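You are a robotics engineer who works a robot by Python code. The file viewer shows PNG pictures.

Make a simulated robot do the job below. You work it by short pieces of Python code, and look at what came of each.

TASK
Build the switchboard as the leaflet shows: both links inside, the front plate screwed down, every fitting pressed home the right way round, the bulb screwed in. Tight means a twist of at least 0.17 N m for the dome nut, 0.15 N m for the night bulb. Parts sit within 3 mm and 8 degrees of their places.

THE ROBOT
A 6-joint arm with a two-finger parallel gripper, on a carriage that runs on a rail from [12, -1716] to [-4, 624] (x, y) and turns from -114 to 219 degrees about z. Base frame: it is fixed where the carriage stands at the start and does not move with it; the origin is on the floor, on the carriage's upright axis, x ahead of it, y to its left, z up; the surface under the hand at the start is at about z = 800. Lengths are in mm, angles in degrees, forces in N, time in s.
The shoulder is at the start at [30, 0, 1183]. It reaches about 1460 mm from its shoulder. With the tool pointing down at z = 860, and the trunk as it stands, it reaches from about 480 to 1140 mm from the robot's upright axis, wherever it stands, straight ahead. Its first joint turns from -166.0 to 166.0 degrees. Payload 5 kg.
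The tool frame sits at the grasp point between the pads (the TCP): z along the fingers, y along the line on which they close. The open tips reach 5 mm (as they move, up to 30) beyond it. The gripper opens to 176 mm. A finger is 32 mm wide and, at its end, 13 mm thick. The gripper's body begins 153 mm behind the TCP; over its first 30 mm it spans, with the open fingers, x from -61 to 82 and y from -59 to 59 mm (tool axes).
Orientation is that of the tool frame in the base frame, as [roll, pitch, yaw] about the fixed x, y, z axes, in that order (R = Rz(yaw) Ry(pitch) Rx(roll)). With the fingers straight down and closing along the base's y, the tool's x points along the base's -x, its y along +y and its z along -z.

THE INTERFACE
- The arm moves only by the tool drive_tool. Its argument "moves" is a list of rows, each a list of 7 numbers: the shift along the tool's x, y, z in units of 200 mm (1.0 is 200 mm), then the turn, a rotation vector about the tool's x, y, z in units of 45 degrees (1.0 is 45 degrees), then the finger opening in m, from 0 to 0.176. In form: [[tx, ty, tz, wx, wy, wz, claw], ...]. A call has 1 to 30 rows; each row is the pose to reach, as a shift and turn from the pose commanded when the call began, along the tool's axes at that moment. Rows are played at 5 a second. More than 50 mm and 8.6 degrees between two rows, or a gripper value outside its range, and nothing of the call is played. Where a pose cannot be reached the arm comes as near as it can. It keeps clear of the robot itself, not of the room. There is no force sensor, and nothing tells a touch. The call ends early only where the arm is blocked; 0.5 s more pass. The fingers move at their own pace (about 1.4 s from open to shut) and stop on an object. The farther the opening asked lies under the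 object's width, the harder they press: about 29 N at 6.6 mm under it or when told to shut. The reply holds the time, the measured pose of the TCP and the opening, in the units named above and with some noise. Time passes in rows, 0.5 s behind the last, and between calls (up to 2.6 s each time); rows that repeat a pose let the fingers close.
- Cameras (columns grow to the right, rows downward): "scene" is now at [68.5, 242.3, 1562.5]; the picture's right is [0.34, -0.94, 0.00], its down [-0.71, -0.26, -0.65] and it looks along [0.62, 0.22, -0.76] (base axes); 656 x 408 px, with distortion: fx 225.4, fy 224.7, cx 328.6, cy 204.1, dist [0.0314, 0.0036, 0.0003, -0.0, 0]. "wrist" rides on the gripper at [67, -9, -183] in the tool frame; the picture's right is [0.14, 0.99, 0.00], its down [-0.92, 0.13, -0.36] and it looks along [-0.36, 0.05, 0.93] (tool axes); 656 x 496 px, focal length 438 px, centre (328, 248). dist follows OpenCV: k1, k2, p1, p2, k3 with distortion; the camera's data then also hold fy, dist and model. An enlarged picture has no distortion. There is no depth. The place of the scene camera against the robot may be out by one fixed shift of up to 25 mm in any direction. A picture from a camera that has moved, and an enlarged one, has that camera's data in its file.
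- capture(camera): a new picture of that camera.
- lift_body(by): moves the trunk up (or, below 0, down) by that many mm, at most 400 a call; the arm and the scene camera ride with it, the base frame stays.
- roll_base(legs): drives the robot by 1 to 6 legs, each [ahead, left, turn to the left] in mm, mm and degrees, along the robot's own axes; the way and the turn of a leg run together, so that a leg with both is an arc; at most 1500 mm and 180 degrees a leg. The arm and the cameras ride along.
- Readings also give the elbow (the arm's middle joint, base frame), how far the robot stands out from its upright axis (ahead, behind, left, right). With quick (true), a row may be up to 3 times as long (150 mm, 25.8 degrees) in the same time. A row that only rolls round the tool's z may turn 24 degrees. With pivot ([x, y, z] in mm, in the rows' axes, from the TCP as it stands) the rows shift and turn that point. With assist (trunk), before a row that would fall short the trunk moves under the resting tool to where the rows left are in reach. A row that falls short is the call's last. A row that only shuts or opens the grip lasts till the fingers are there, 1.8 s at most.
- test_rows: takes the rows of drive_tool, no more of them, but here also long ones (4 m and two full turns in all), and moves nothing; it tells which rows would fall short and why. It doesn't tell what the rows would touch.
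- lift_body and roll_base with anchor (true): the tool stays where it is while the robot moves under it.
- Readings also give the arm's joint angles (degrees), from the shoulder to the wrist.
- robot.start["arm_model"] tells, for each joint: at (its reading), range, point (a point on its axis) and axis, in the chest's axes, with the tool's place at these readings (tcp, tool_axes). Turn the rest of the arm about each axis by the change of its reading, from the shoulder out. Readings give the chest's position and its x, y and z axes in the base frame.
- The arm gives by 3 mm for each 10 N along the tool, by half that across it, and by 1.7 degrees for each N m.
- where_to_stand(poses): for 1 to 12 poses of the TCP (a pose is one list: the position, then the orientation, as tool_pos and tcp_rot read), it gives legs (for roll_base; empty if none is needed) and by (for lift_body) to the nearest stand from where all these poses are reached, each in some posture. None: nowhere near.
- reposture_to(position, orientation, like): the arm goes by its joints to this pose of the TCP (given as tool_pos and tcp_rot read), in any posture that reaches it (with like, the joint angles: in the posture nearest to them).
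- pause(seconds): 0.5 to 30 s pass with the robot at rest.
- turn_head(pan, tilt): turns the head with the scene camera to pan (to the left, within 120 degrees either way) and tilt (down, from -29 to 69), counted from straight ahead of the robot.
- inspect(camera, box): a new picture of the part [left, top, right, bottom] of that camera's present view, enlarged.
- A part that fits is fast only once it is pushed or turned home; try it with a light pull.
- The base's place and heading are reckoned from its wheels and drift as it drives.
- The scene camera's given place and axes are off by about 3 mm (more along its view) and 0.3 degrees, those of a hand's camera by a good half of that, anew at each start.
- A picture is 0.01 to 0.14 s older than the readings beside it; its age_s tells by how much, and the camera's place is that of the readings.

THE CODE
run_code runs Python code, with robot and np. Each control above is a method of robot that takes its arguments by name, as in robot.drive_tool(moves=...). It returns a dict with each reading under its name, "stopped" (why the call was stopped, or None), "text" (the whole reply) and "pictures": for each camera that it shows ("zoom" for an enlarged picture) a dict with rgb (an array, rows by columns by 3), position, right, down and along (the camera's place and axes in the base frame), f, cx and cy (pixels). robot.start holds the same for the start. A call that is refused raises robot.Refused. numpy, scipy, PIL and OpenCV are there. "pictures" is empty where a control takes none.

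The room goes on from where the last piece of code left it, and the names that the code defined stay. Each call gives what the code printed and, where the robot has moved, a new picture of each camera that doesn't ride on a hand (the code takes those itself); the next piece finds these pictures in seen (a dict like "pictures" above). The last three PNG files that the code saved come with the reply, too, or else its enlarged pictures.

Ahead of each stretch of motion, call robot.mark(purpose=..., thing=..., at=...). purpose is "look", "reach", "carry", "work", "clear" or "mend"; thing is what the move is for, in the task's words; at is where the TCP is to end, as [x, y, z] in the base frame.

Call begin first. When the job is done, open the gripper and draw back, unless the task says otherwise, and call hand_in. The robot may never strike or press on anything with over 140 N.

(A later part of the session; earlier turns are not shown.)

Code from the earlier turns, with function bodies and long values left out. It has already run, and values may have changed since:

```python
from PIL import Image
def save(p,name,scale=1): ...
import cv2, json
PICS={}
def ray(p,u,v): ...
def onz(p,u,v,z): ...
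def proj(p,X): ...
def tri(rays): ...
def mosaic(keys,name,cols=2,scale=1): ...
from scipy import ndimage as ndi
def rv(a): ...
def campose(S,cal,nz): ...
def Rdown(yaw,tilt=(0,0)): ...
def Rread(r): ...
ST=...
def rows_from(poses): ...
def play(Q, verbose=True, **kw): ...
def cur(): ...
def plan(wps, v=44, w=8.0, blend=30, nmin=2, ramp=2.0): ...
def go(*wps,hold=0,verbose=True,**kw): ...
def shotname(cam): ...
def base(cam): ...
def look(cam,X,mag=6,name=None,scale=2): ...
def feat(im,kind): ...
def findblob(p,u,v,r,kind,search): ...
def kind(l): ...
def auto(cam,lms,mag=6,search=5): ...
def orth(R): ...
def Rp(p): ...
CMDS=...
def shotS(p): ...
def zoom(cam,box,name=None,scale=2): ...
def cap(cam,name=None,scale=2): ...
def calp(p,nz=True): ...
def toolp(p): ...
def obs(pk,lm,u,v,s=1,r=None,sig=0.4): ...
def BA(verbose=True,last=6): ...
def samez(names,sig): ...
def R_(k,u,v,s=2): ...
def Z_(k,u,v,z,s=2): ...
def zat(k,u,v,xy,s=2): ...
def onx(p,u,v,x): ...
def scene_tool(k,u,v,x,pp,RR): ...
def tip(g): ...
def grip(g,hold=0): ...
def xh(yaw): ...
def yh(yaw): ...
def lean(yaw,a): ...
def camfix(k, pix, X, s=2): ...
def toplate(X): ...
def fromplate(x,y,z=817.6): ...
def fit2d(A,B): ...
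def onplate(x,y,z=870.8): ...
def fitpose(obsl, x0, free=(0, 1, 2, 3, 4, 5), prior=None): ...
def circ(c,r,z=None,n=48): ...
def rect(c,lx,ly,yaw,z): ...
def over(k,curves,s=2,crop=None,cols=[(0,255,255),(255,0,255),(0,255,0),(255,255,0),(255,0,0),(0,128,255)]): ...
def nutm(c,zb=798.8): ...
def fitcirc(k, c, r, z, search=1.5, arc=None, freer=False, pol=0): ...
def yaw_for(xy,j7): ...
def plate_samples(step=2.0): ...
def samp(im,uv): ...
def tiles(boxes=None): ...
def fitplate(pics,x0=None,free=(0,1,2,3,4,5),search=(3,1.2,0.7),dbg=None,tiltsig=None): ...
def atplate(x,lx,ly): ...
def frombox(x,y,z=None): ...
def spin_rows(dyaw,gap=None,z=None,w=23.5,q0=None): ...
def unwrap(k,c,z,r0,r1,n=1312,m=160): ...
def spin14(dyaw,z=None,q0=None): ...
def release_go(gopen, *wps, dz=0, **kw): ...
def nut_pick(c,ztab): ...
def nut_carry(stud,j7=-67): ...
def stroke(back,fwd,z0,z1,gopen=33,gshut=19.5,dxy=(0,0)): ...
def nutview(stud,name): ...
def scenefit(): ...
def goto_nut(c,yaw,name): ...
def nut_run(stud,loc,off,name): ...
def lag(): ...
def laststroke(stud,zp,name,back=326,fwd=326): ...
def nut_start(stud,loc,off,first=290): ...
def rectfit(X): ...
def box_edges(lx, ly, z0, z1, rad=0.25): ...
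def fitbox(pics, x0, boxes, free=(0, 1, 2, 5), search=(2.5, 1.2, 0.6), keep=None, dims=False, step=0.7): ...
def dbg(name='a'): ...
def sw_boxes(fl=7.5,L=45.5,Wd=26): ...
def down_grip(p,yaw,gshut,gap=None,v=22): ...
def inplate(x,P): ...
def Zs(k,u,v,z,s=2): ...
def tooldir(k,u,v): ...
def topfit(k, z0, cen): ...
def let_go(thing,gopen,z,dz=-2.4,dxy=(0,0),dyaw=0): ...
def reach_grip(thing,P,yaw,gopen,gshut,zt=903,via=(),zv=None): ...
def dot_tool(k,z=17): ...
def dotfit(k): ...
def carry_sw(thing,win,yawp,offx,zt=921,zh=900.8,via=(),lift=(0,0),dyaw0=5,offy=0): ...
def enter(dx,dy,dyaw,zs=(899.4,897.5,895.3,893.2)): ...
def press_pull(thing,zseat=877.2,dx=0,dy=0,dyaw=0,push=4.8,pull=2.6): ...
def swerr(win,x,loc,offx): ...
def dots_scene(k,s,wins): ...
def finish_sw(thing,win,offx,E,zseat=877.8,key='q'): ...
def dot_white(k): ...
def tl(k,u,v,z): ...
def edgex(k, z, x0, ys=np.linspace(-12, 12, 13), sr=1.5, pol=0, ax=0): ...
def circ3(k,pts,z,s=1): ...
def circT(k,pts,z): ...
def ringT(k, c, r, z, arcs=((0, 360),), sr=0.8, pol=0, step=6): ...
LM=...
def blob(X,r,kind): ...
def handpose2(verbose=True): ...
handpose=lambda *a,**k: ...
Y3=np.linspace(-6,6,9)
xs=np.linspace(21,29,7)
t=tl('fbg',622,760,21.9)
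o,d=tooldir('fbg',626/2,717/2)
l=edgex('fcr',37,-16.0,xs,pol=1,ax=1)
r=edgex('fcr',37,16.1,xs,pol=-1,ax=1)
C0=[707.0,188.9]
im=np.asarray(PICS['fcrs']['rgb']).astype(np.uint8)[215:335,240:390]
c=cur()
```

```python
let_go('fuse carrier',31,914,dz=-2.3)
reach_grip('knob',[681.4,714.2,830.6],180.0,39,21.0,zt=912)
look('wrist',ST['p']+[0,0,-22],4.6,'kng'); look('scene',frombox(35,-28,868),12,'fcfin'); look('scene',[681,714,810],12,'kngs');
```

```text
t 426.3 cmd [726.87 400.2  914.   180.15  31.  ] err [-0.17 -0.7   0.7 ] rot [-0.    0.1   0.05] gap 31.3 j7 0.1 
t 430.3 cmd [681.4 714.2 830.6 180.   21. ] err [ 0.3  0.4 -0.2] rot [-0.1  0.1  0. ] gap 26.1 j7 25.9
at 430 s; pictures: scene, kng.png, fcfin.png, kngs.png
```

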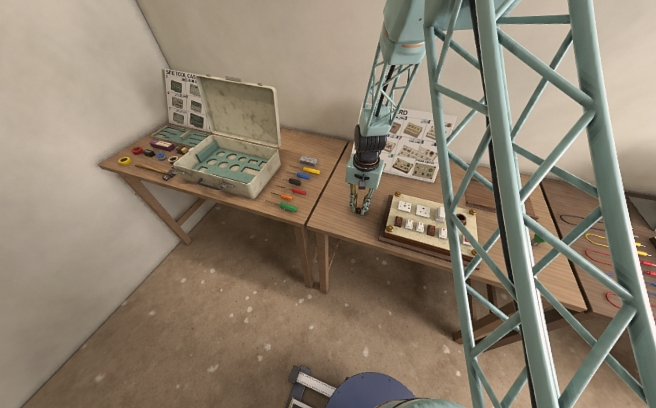

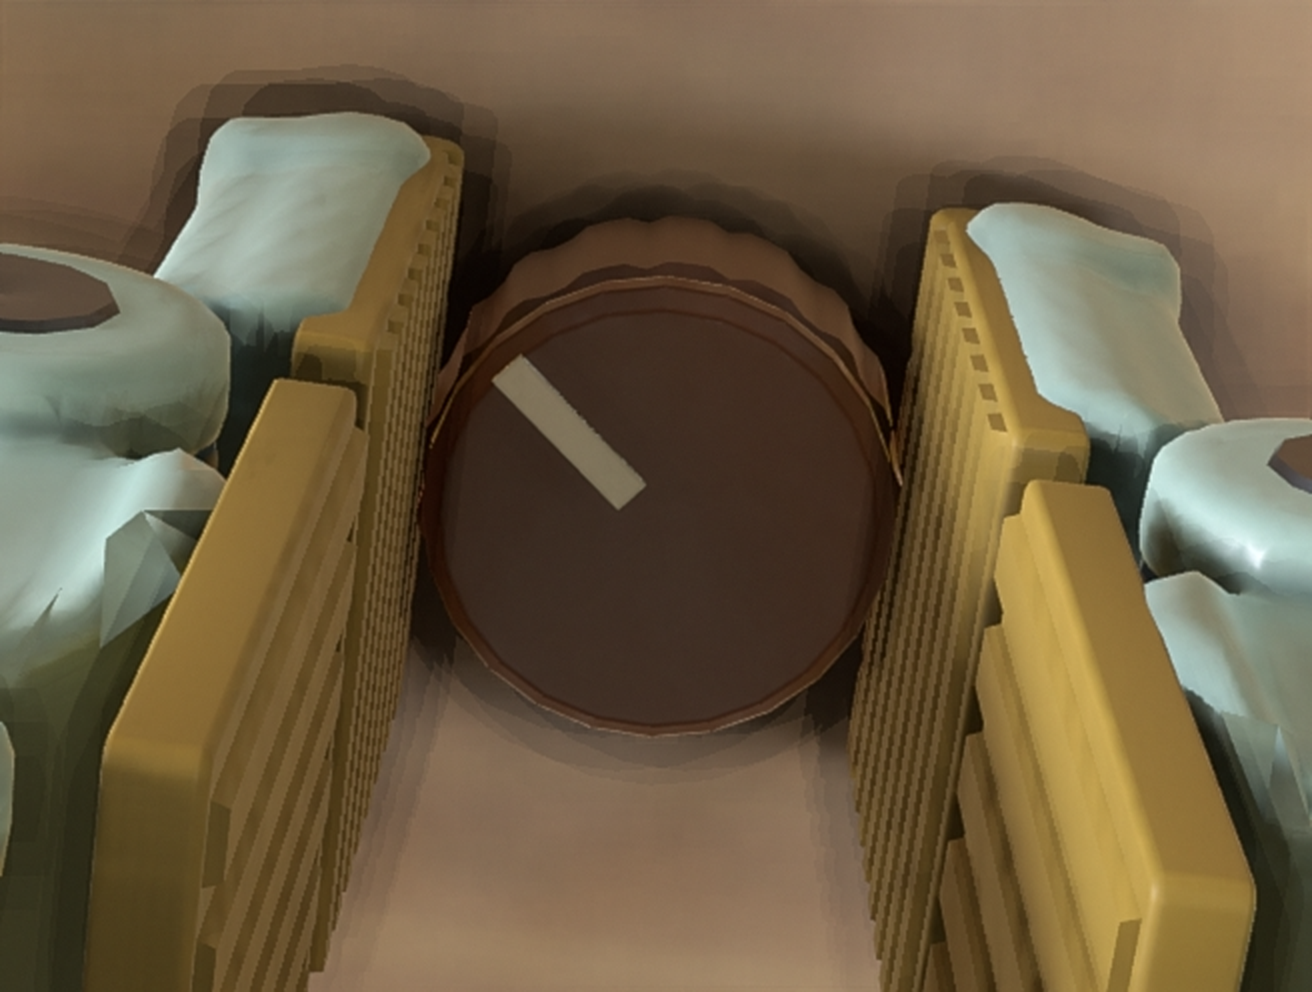

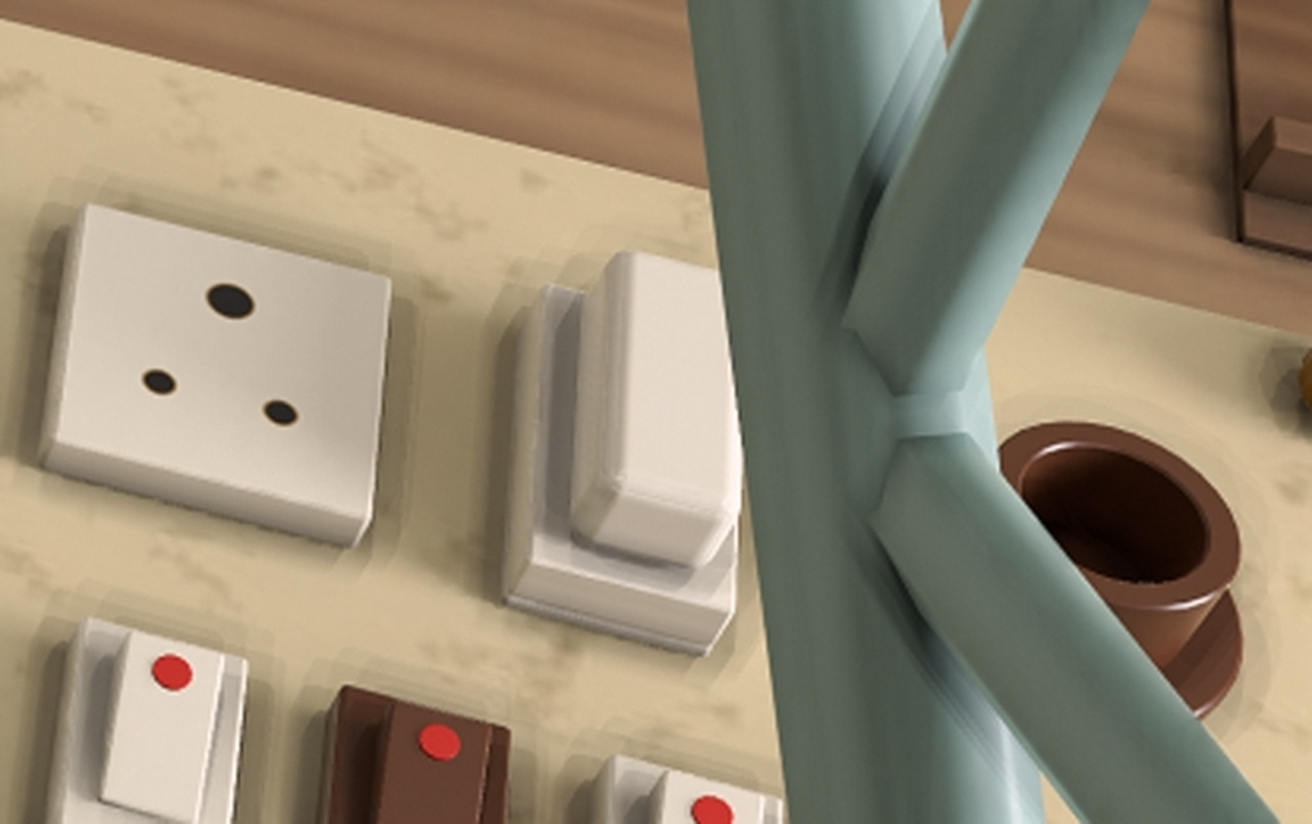

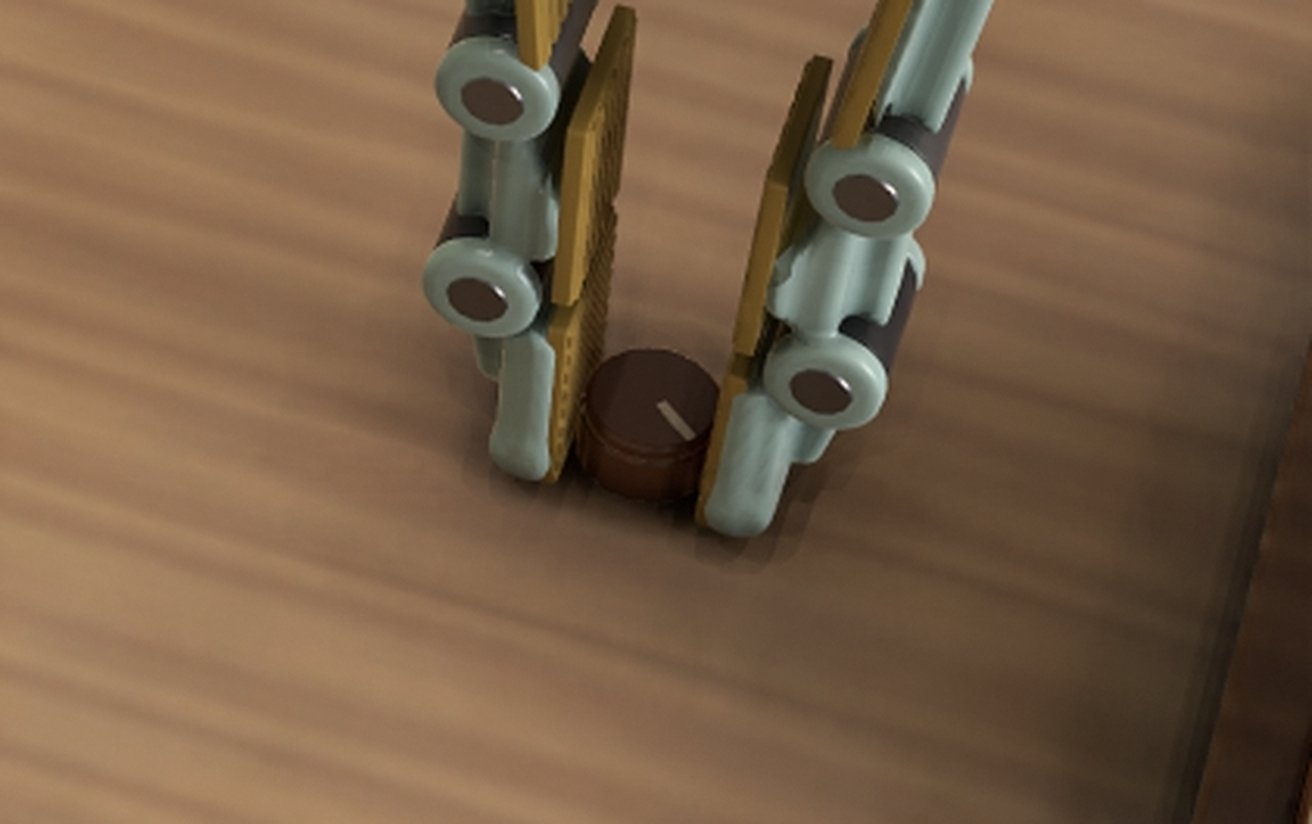

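```python
pp,RR=CMDS[PICS['Wknob']['shot']]; c=RR.T@(np.array([681.85,713.95,813.3])-pp); print(c)
print('table',ringT('Wknob',c[:2],11.2,c[2],sr=0.35))
for z in (17,18,19): print(z,circT('kng',[(440,525),(498,378),(665,309),(815,375),(874,520),(810,665),(655,723),(505,668)],z))
print(ringT('kng',(0.2,0),11.25,18,sr=0.35))
print('skirt',circT('kng',[(470,312),(515,263),(597,223),(680,215),(760,236),(830,288),(875,365)],32))
m=[tl('kng',632,497,18),tl('kng',508,367,18)]; print(m,np.linalg.norm(m[1]-m[0]),np.degrees(np.arctan2(*(m[1]-m[0])[[1,0]])))
m0=[Z_('Wknob',670.5,704,813.5,2),Z_('Wknob',586.5,531,813.5,2)]; print(np.linalg.norm(m0[1]-m0[0]))
# regulator dots in plate coordinates (picture rgr4: TCP on plate 36.5,108.01,33.03; hand yaw -0.1 to plate)
def cent(k,u,v,rad):
    im=np.asarray(PICS[k]['rgb']).astype(np.float32)[...,1]; u0,v0=int(u/2),int(v/2); sub=im[v0-rad:v0+rad+1,u0-rad:u0+rad+1]; m=sub<(sub[rad,rad]+np.median(sub[[0,-1]]))/2; cy,cx=ndi.center_of_mass(m); return 2*(u0-rad+cx+0.5),2*(v0-rad+cy+0.5)
D=[tl('rgr4',*cent('rgr4',u,v,r_),25.0) for u,v,r_ in ((436,398,28),(441,617,24),(626,736,20),(836,667,16),(899,460,13))]; D=np.array(D); print(D)
M=np.c_[2*D[:,:2],np.ones(5)]; a=np.linalg.lstsq(M,(D[:,:2]**2).sum(1),rcond=None)[0]; print(a[:2],np.sqrt(a[2]+a[:2]@a[:2]),np.degrees(np.arctan2(D[:,1]-a[1],D[:,0]-a[0])))
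print('spindle top',tl('rgr4',656,554,14),tl('rgr4',656,554,13),circT('rgr4',[(615,550),(656,510),(698,552),(656,591)],15))
```

```text
[17.88 68.34 62.7 ]
table (array([18. , 68.3]), np.float64(11.18), 0.018)
17 (array([ 0.28, -0.04]), 11.37)
18 (array([-0.05, -0.02]), 11.42)
19 (array([-0.38,  0.01]), 11.48)
(array([-0.21,  0.07]), np.float64(11.38), 0.061)
skirt (array([ 0.36, -0.12]), 12.6)
[array([ 1.09, -1.48, 18.  ]), array([ 7.22, -8.75, 18.  ])] 9.49921778771542 -49.85089360211238
9.49586417312065
[[  7.36 -17.31  25.  ]
 [ -9.57 -15.14  25.  ]
 [-17.36   0.04  25.  ]
 [ -9.59  15.21  25.  ]
 [  7.35  17.39  25.  ]]
[1.05 0.04] 18.478491937120246 [ -70.03 -124.96  179.99  125.04   70.06]
spindle top [ 1.28  0.07 14.  ] [ 1.61  0.04 13.  ] (array([1.2, 0.1]), 3.01)
at 430 s; pictures: none, as the robot has not moved
```

```python
BOX=np.array([691.9,429.0,846.4])
T=frombox(35.3,108.05,900.6); c=cur()
robot.mark(purpose='carry',thing='knob',at=[float(T[0]),float(T[1]),887.0])
go([c[0],c[1],910,200],[T[0],T[1],910,305],[*T,310.3],blend=22,w=8.3)
look('wrist',ST['p']+[0,0,-40],3.4,'knp'); look('scene',frombox(35,108,868),12,'knps'); cap('wrist','w_now');
```

```text
t 434.4 cmd [727.05 537.1  900.6  310.3   21.  ] err [-0.25  0.2   1.3 ] rot [-0.28  0.02 -0.1 ] gap 26.1 j7 -118.1
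at 434 s; pictures: scene, knp.png, knps.png, w_now.png
```

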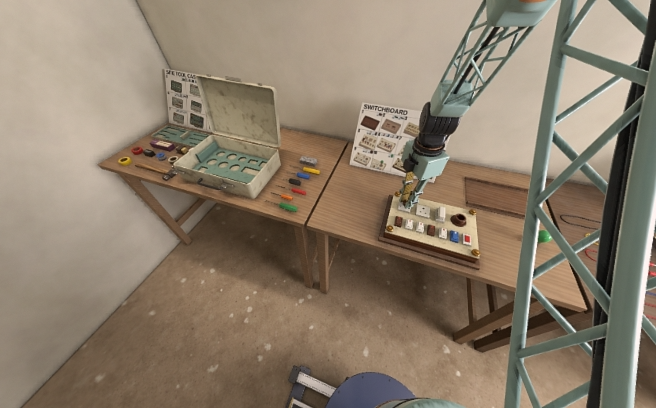

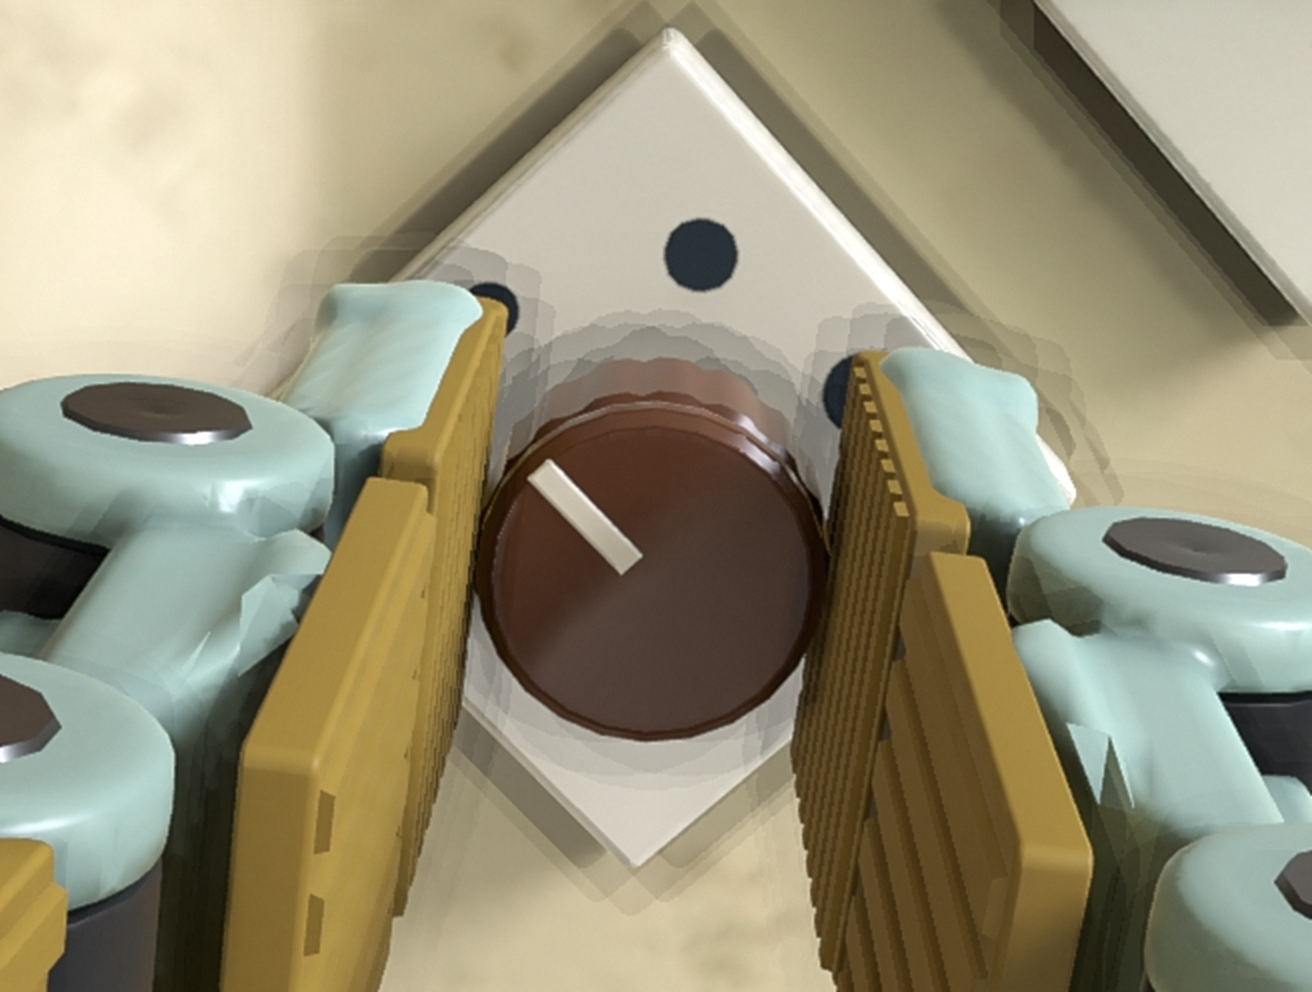

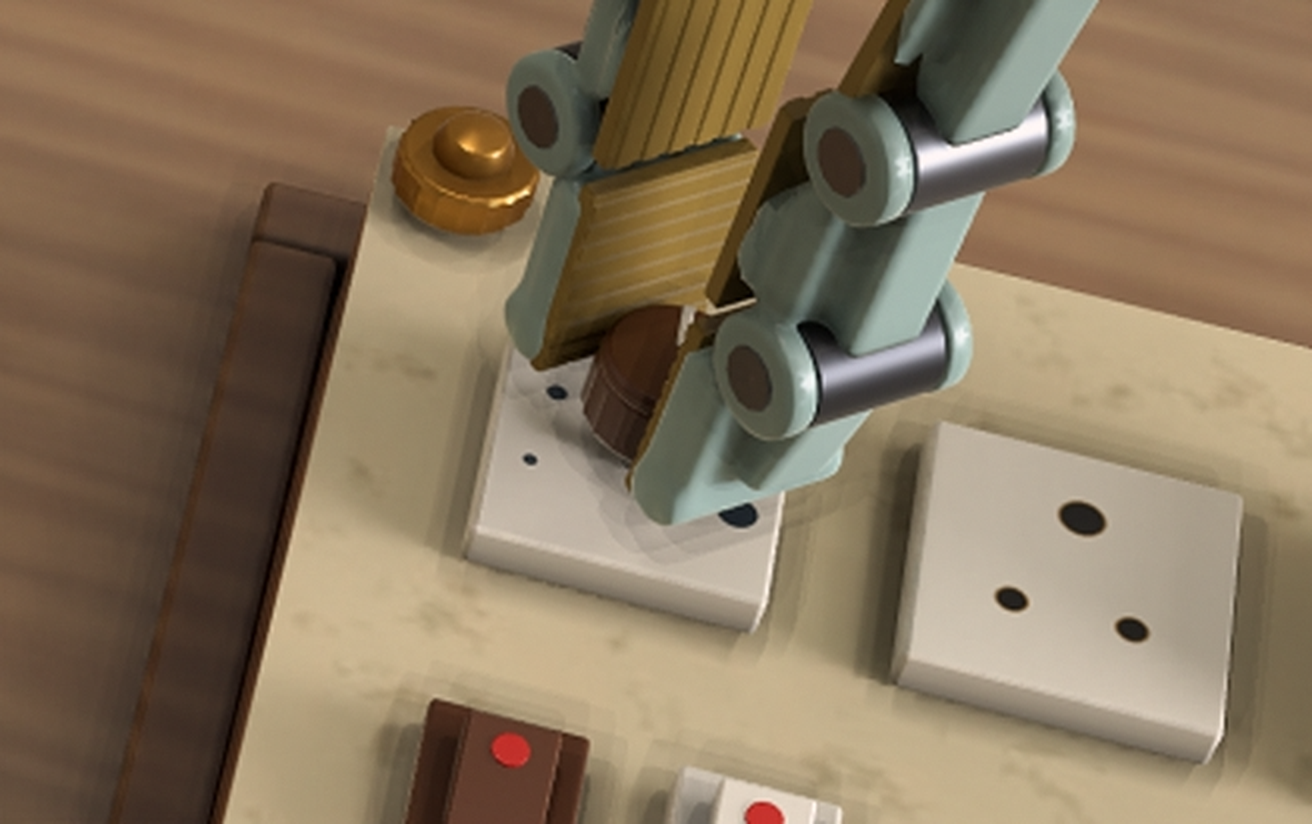

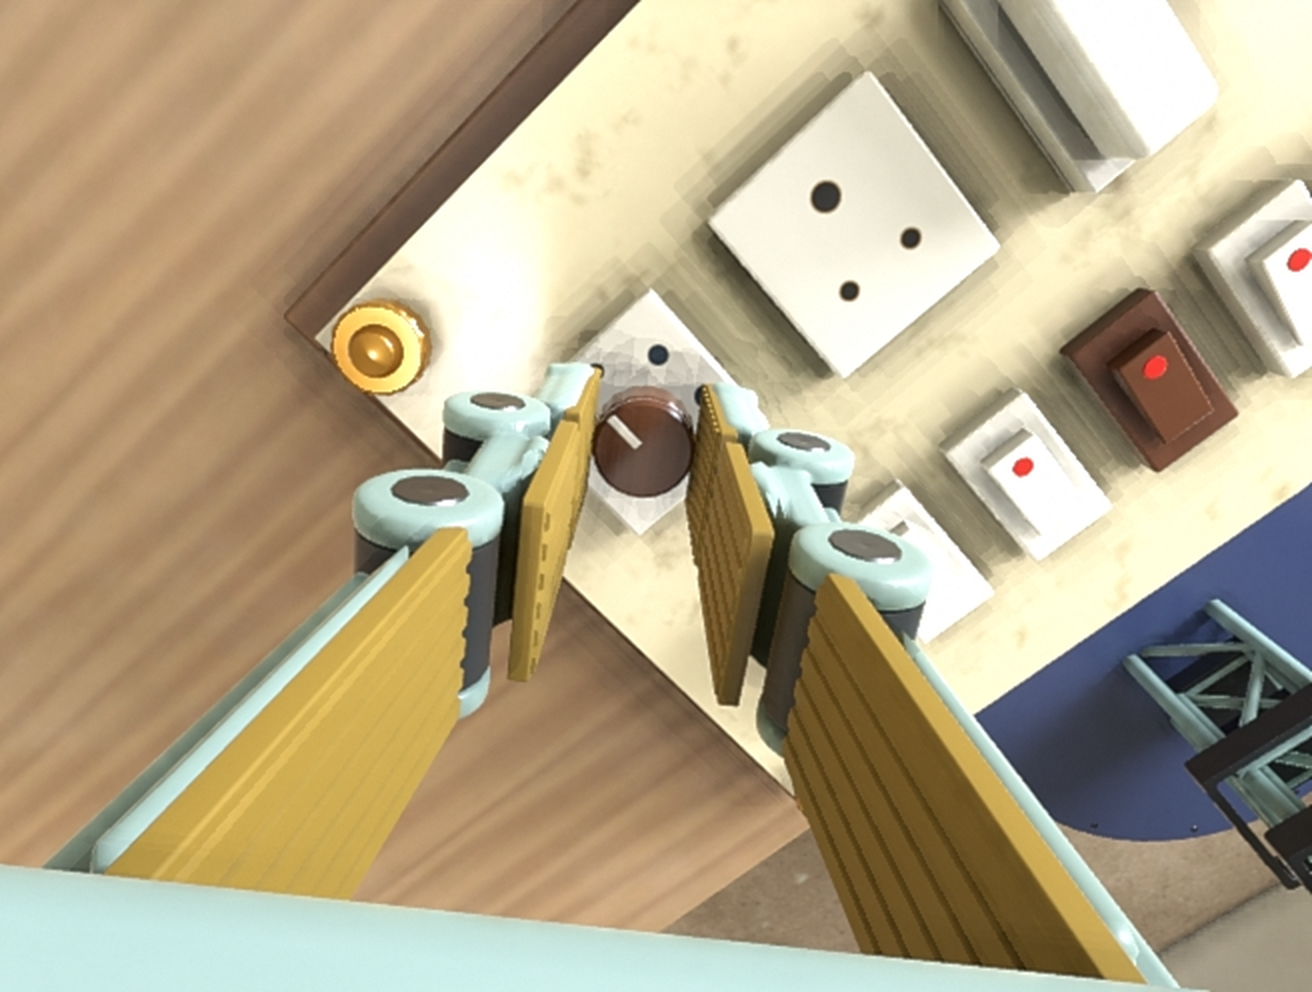

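```python
x,loc=handpose2()
def spindle(k,x,loc,uv):
    u,v=cent(k,*uv,24); P=inplate(x,Zs(k,u,v,x[2]+7.8)); sp=P[:2]-18.48*np.array([np.cos(np.radians(-55.1)),np.sin(np.radians(-55.1))]); print('dot',P,'spindle',sp,'knob',loc[:2]-0.08*xh(ST['yaw'])[:2]); return sp-(loc[:2]-0.08*xh(ST['yaw'])[:2])
e=spindle('knp',x,loc,(701,255)); print(e)
m=[tl('knp',632,565,18),tl('knp',539,469,18)]; print(m,ST['yaw']-x[5]-np.degrees(np.arctan2(*(m[1]-m[0])[[1,0]]))-360)
print(inplate(x,Zs('knp',636,868,x[2]+7.3)),inplate(x,Zs('knp',670,28,x[2]+1)))
```

```text
plate as seen [692.62 429.99 846.07   0.     0.     0.2 ] 62 0.009 | TCP on plate [ 34.8  106.99  54.53] | marks ['s4', 's3', 's2'] [ 0.28 -0.38 -0.14 -0.4   2.74  1.21]
dot [45.2  92.77  7.8 ] spindle [ 34.63 107.93] knob [ 34.74 107.06]
[-0.12  0.88]
[array([ 1.07, -1.45, 18.  ]), array([ 7.17, -8.79, 18.  ])] 0.40172456078607865
[ 10.08 131.83   7.3 ] [59.02 83.56  1.  ]
at 434 s; pictures: 1401_zoom.png, 1402_zoom.png, 1403_zoom.png
```

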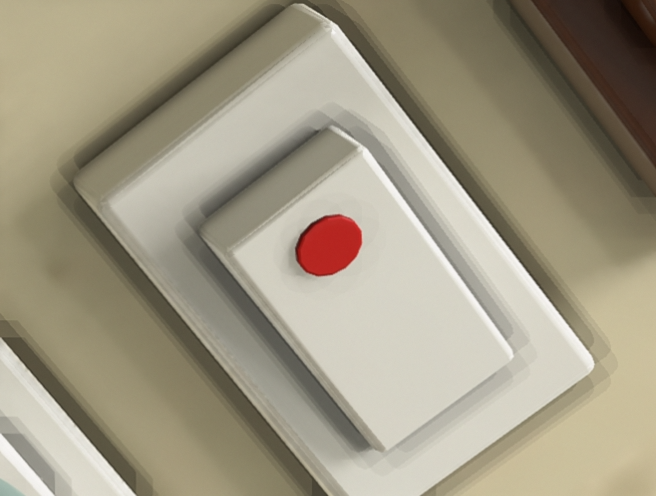

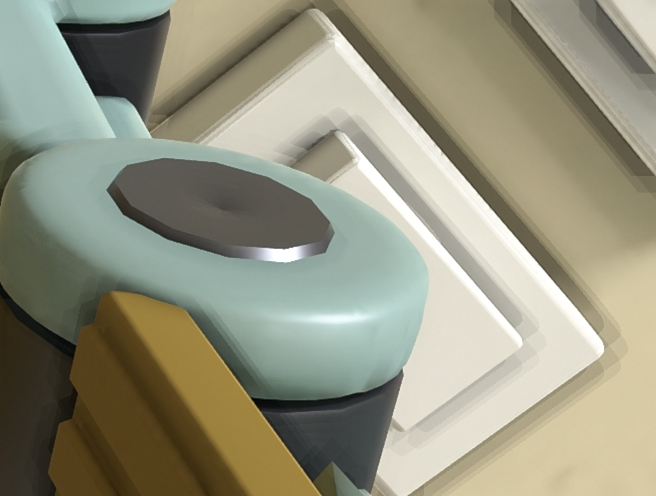

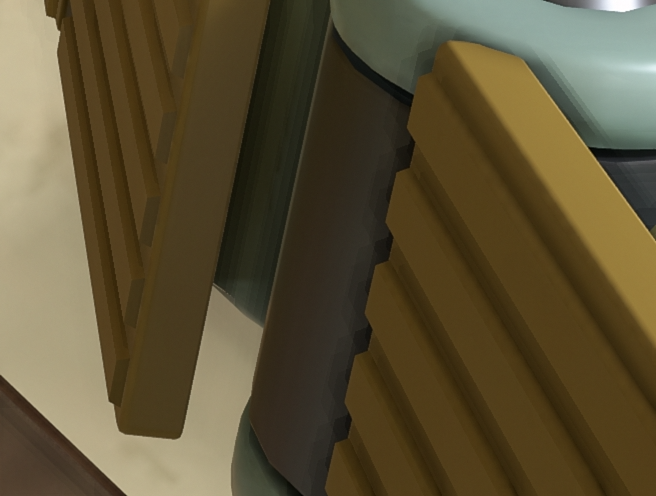

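```python
LMall=dict(LM); LM={k:LMall[k] for k in ('s3','s4','s5')}
x,loc=enter(-0.12,0.75,-0.2,zs=(899.4,897.8,895.8,893.6))
look('wrist',ST['p']+[0,0,-40],3.4,'knq'); look('scene',frombox(35,108,868),12,'knqs');
m=[tl('knq',632,565,18),tl('knq',539,469,18)]; print(ringT('knq',(-0.1,0),11.35,18,sr=0.35),ringT('knp',(-0.1,0),11.35,18,sr=0.35))
```

```text
t 435.5 cmd [726.93 537.85 893.6  310.1   21.  ] err [ 1.87 -0.35  0.2 ] rot [-0.28  0.02 -0.  ] gap 26.1 j7 -118.0 
plate as seen [692.04 429.9  846.36   0.     0.     0.07] 61 0.013 | TCP on plate [ 35.02 107.91  47.24] | marks ['s3', 's4'] [ 0.08 -0.25  0.47 -0.16]
(array([0.04, 0.05]), np.float64(11.33), 0.045) (array([0.04, 0.05]), np.float64(11.34), 0.041)
at 436 s; pictures: scene, knq.png, knqs.png
```

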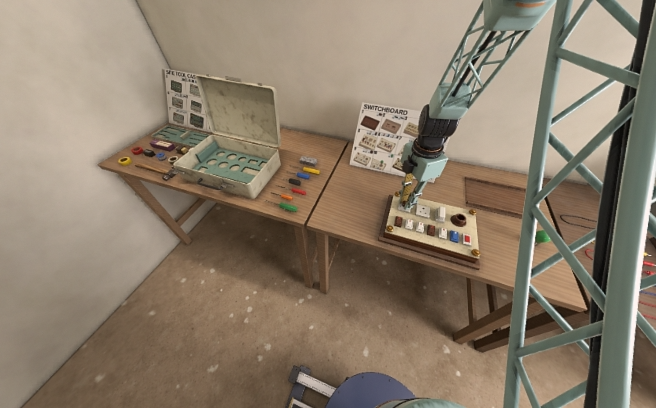

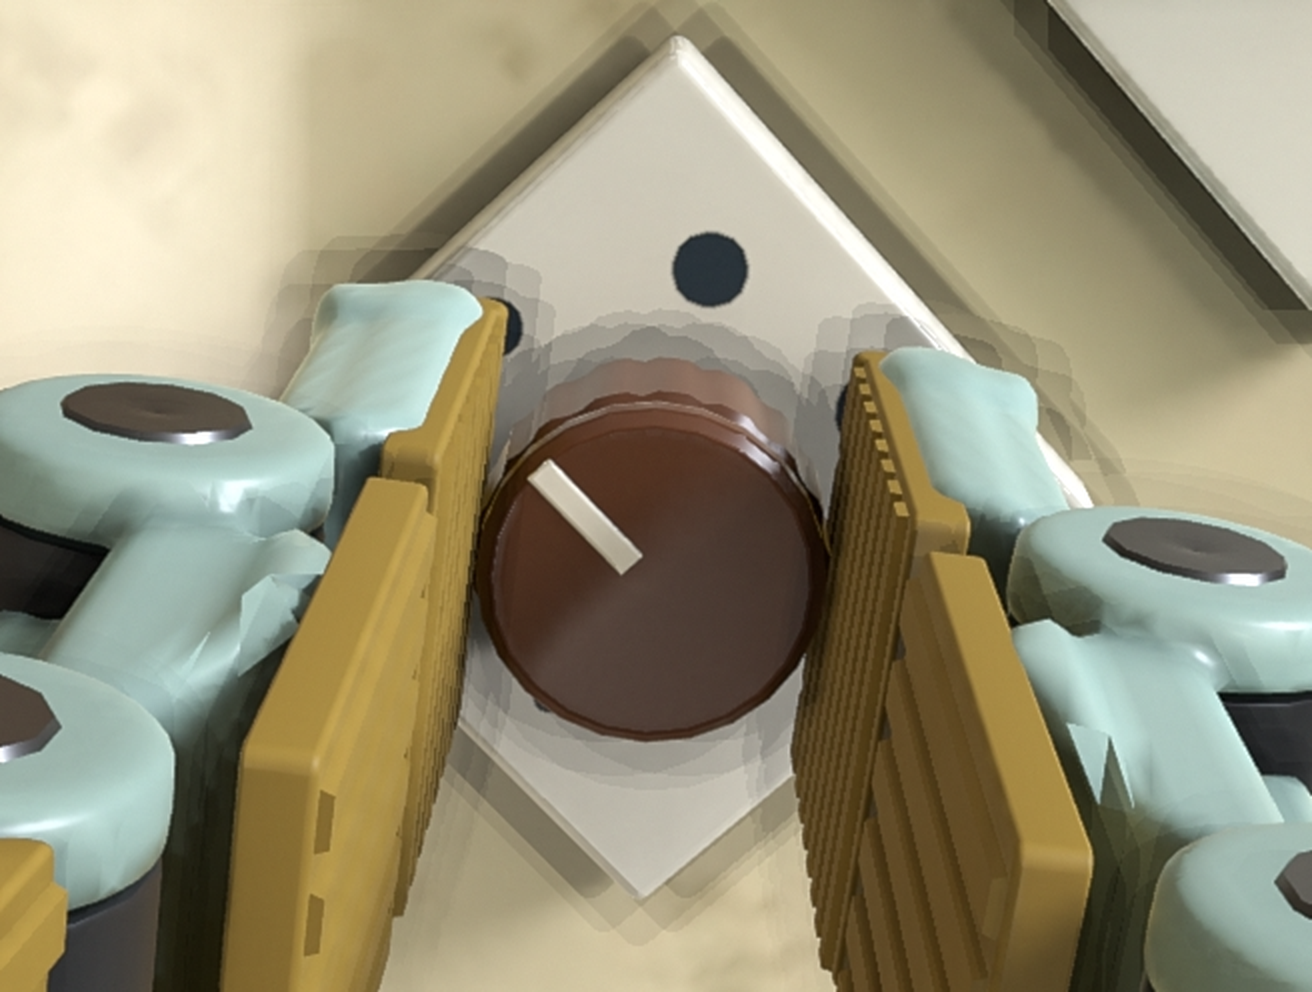

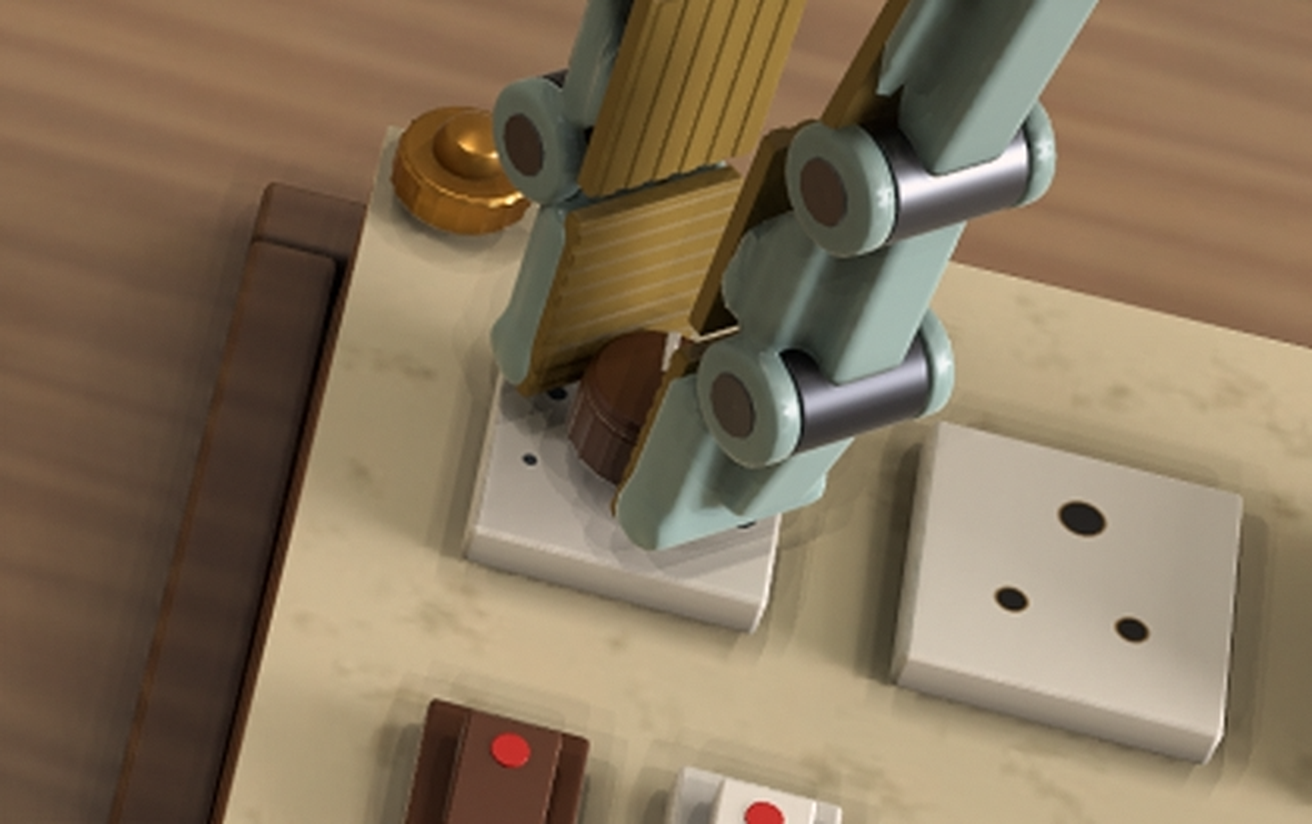

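```python
e=spindle('knq',x,loc,(710,270))
c=cur(); c[0]+=e[0]*0.6; c[1]+=e[1]*0.6
robot.mark(purpose='work',thing='knob',at=[float(c[0]),float(c[1]),887.0])
play([[c[0],c[1],z,c[3],c[4]] for z in (891.5,888.8,886.3,883.8,881.8)]); x1,l1=handpose2()
look('wrist',ST['p']+[0,0,-40],3.4,'knr'); print(ringT('knr',(-0.1,0),11.35,18,sr=0.35))
zs=846.4+l1[2]
play([[c[0],c[1],z,c[3],c[4]] for z in (zs-1,zs+2.5)]); x2,l2=handpose2()
look('wrist',ST['p']+[0,0,-40],3.4,'kns'); print(ringT('kns',(-0.1,0),11.35,18,sr=0.35)); look('scene',frombox(35,108,868),12,'knss');
```

```text
dot [45.27 92.87  7.8 ] spindle [ 34.7  108.03] knob [ 34.96 107.97]
t 436.8 cmd [726.77 537.88 881.8  310.1   21.  ] err [ 0.43 -1.78  6.5 ] rot [-0.42  0.04 -0.1 ] gap 26.1 j7 -118.0 
plate as seen [691.84 429.93 840.31   0.     0.     0.1 ] 69 0.006 | TCP on plate [ 35.12 107.89  41.49] | marks ['s3', 's4'] [ 0.08 -0.24  0.5  -0.17]
(array([-0.2 ,  0.05]), np.float64(11.37), 0.044)
t 437.7 cmd [726.77 537.88 890.39 310.1   21.  ] err [-0.37 -0.28 -0.39] rot [-0.56  0.05 -0.  ] gap 26.1 j7 -117.5 
plate as seen [692.35 429.84 846.97   0.     0.     0.08] 62 0.014 | TCP on plate [ 34.57 108.    43.42] | marks ['s3', 's4'] [ 0.13 -0.41  0.6  -0.26]
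(array([-0.35,  0.07]), np.float64(11.36), 0.038)
at 438 s; pictures: scene, knr.png, kns.png, knss.png
```

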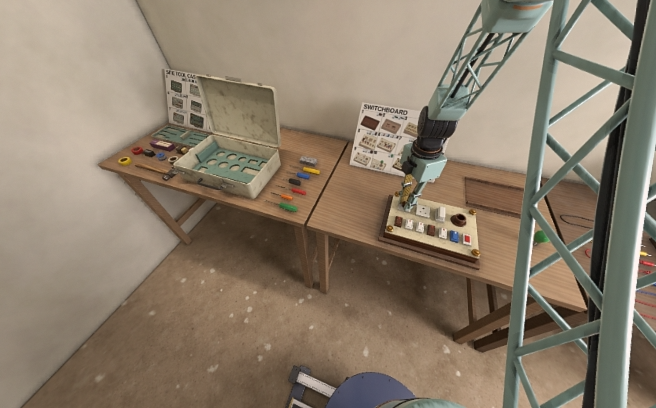

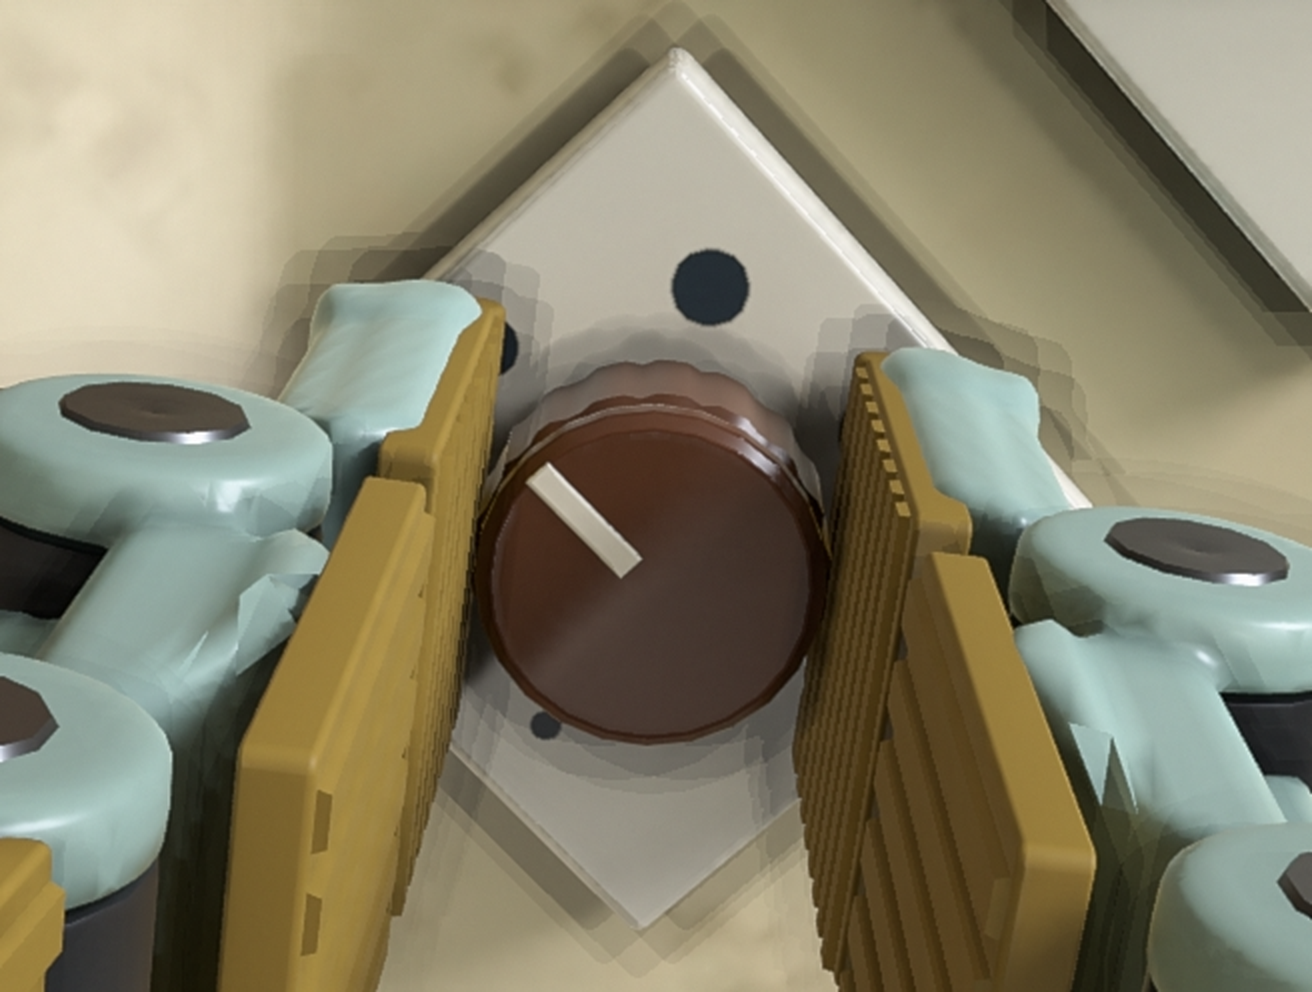

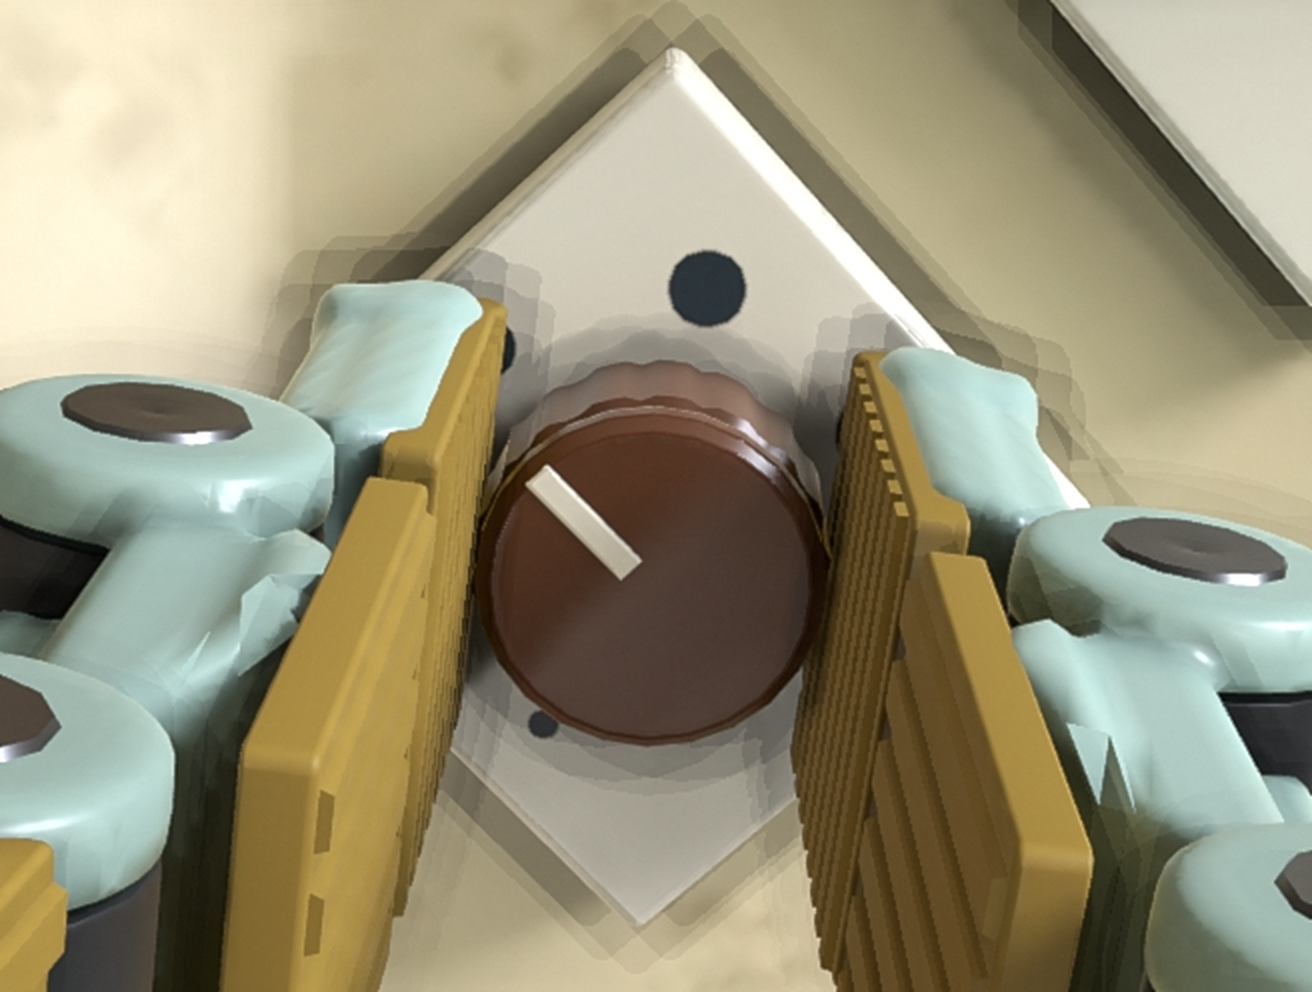

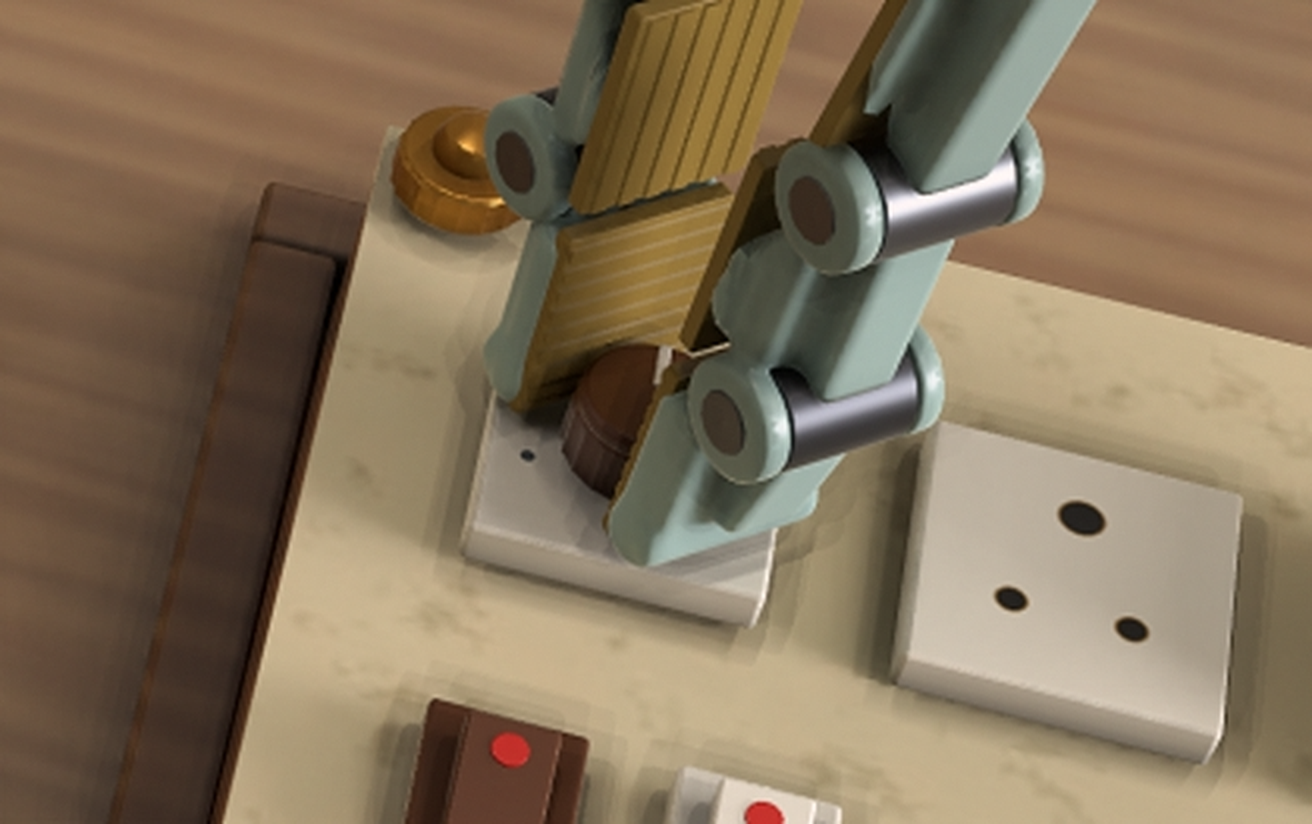

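```python
def regdots(k,x):
    p=PICS[k]; q=calp(p,False); im=np.asarray(p['rgb']).astype(np.float32)[...,1]; out=[]
    for nm,L in (('big',(35-6.3,108-17.4,8)),('mid',(53.5,108,8)),('sock',(46,36,8)),('s2',(-41,80,16))):
        u,v=proj(q,atplate(x,*L[:2])+[0,0,L[2]])[0]; u0,v0=int(u),int(v); rad=int(5*q['f']/950)+1; sub=im[v0-rad:v0+rad+1,u0-rad:u0+rad+1]
        w=np.clip((np.median(sub[[0,-1]])-sub)/(np.median(sub[[0,-1]])-sub.min())*1.6-0.4,0,1); cy,cx=ndi.center_of_mass(w); out.append(inplate(x,onz(q,u0-rad+cx+0.5,v0-rad+cy+0.5,x[2]+L[2]))[:2])
    return np.round(np.array(out)-out[-1]+[-41,80],2).tolist()
xs_=np.array([692.2,428.95,846.75,0,0,0.1])
for k in ('rgps','Sfb','fbps','Sboard'): print(k,regdots(k,xs_))
c=cur(); robot.mark(purpose='mend',thing='regulator',at=[float(c[0]),float(c[1]),888.0])
play([[c[0]+0.15,c[1],z,c[3],c[4]] for z in (888,885.5,883,881.2)]); x1,l1=handpose2()
look('scene',frombox(35,108,868),12,'knts');
```

```text
rgps [[29.96, 90.13], [52.8, 108.02], [43.22, 36.3], [-41.0, 80.0]]
Sfb [[29.67, 90.67], [53.97, 107.95], [45.46, 37.91], [-41.0, 80.0]]
fbps [[29.91, 90.6], [54.47, 107.86], [48.24, 35.75], [-41.0, 80.0]]
Sboard [[29.58, 90.67], [53.94, 107.89], [47.87, 35.81], [-41.0, 80.0]]
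t 438.8 cmd [726.92 537.88 881.2  310.1   21.  ] err [ 0.98 -0.08  6.9 ] rot [-0.42  0.04 -0.1 ] gap 26.1 j7 -118.0 
plate as seen [692.24 429.86 840.59   0.     0.     0.12] 72 0.01 | TCP on plate [ 34.91 107.94  40.61] | marks ['s3', 's4'] [ 0.07 -0.24  0.46 -0.15]
at 439 s; pictures: scene, knts.png
```

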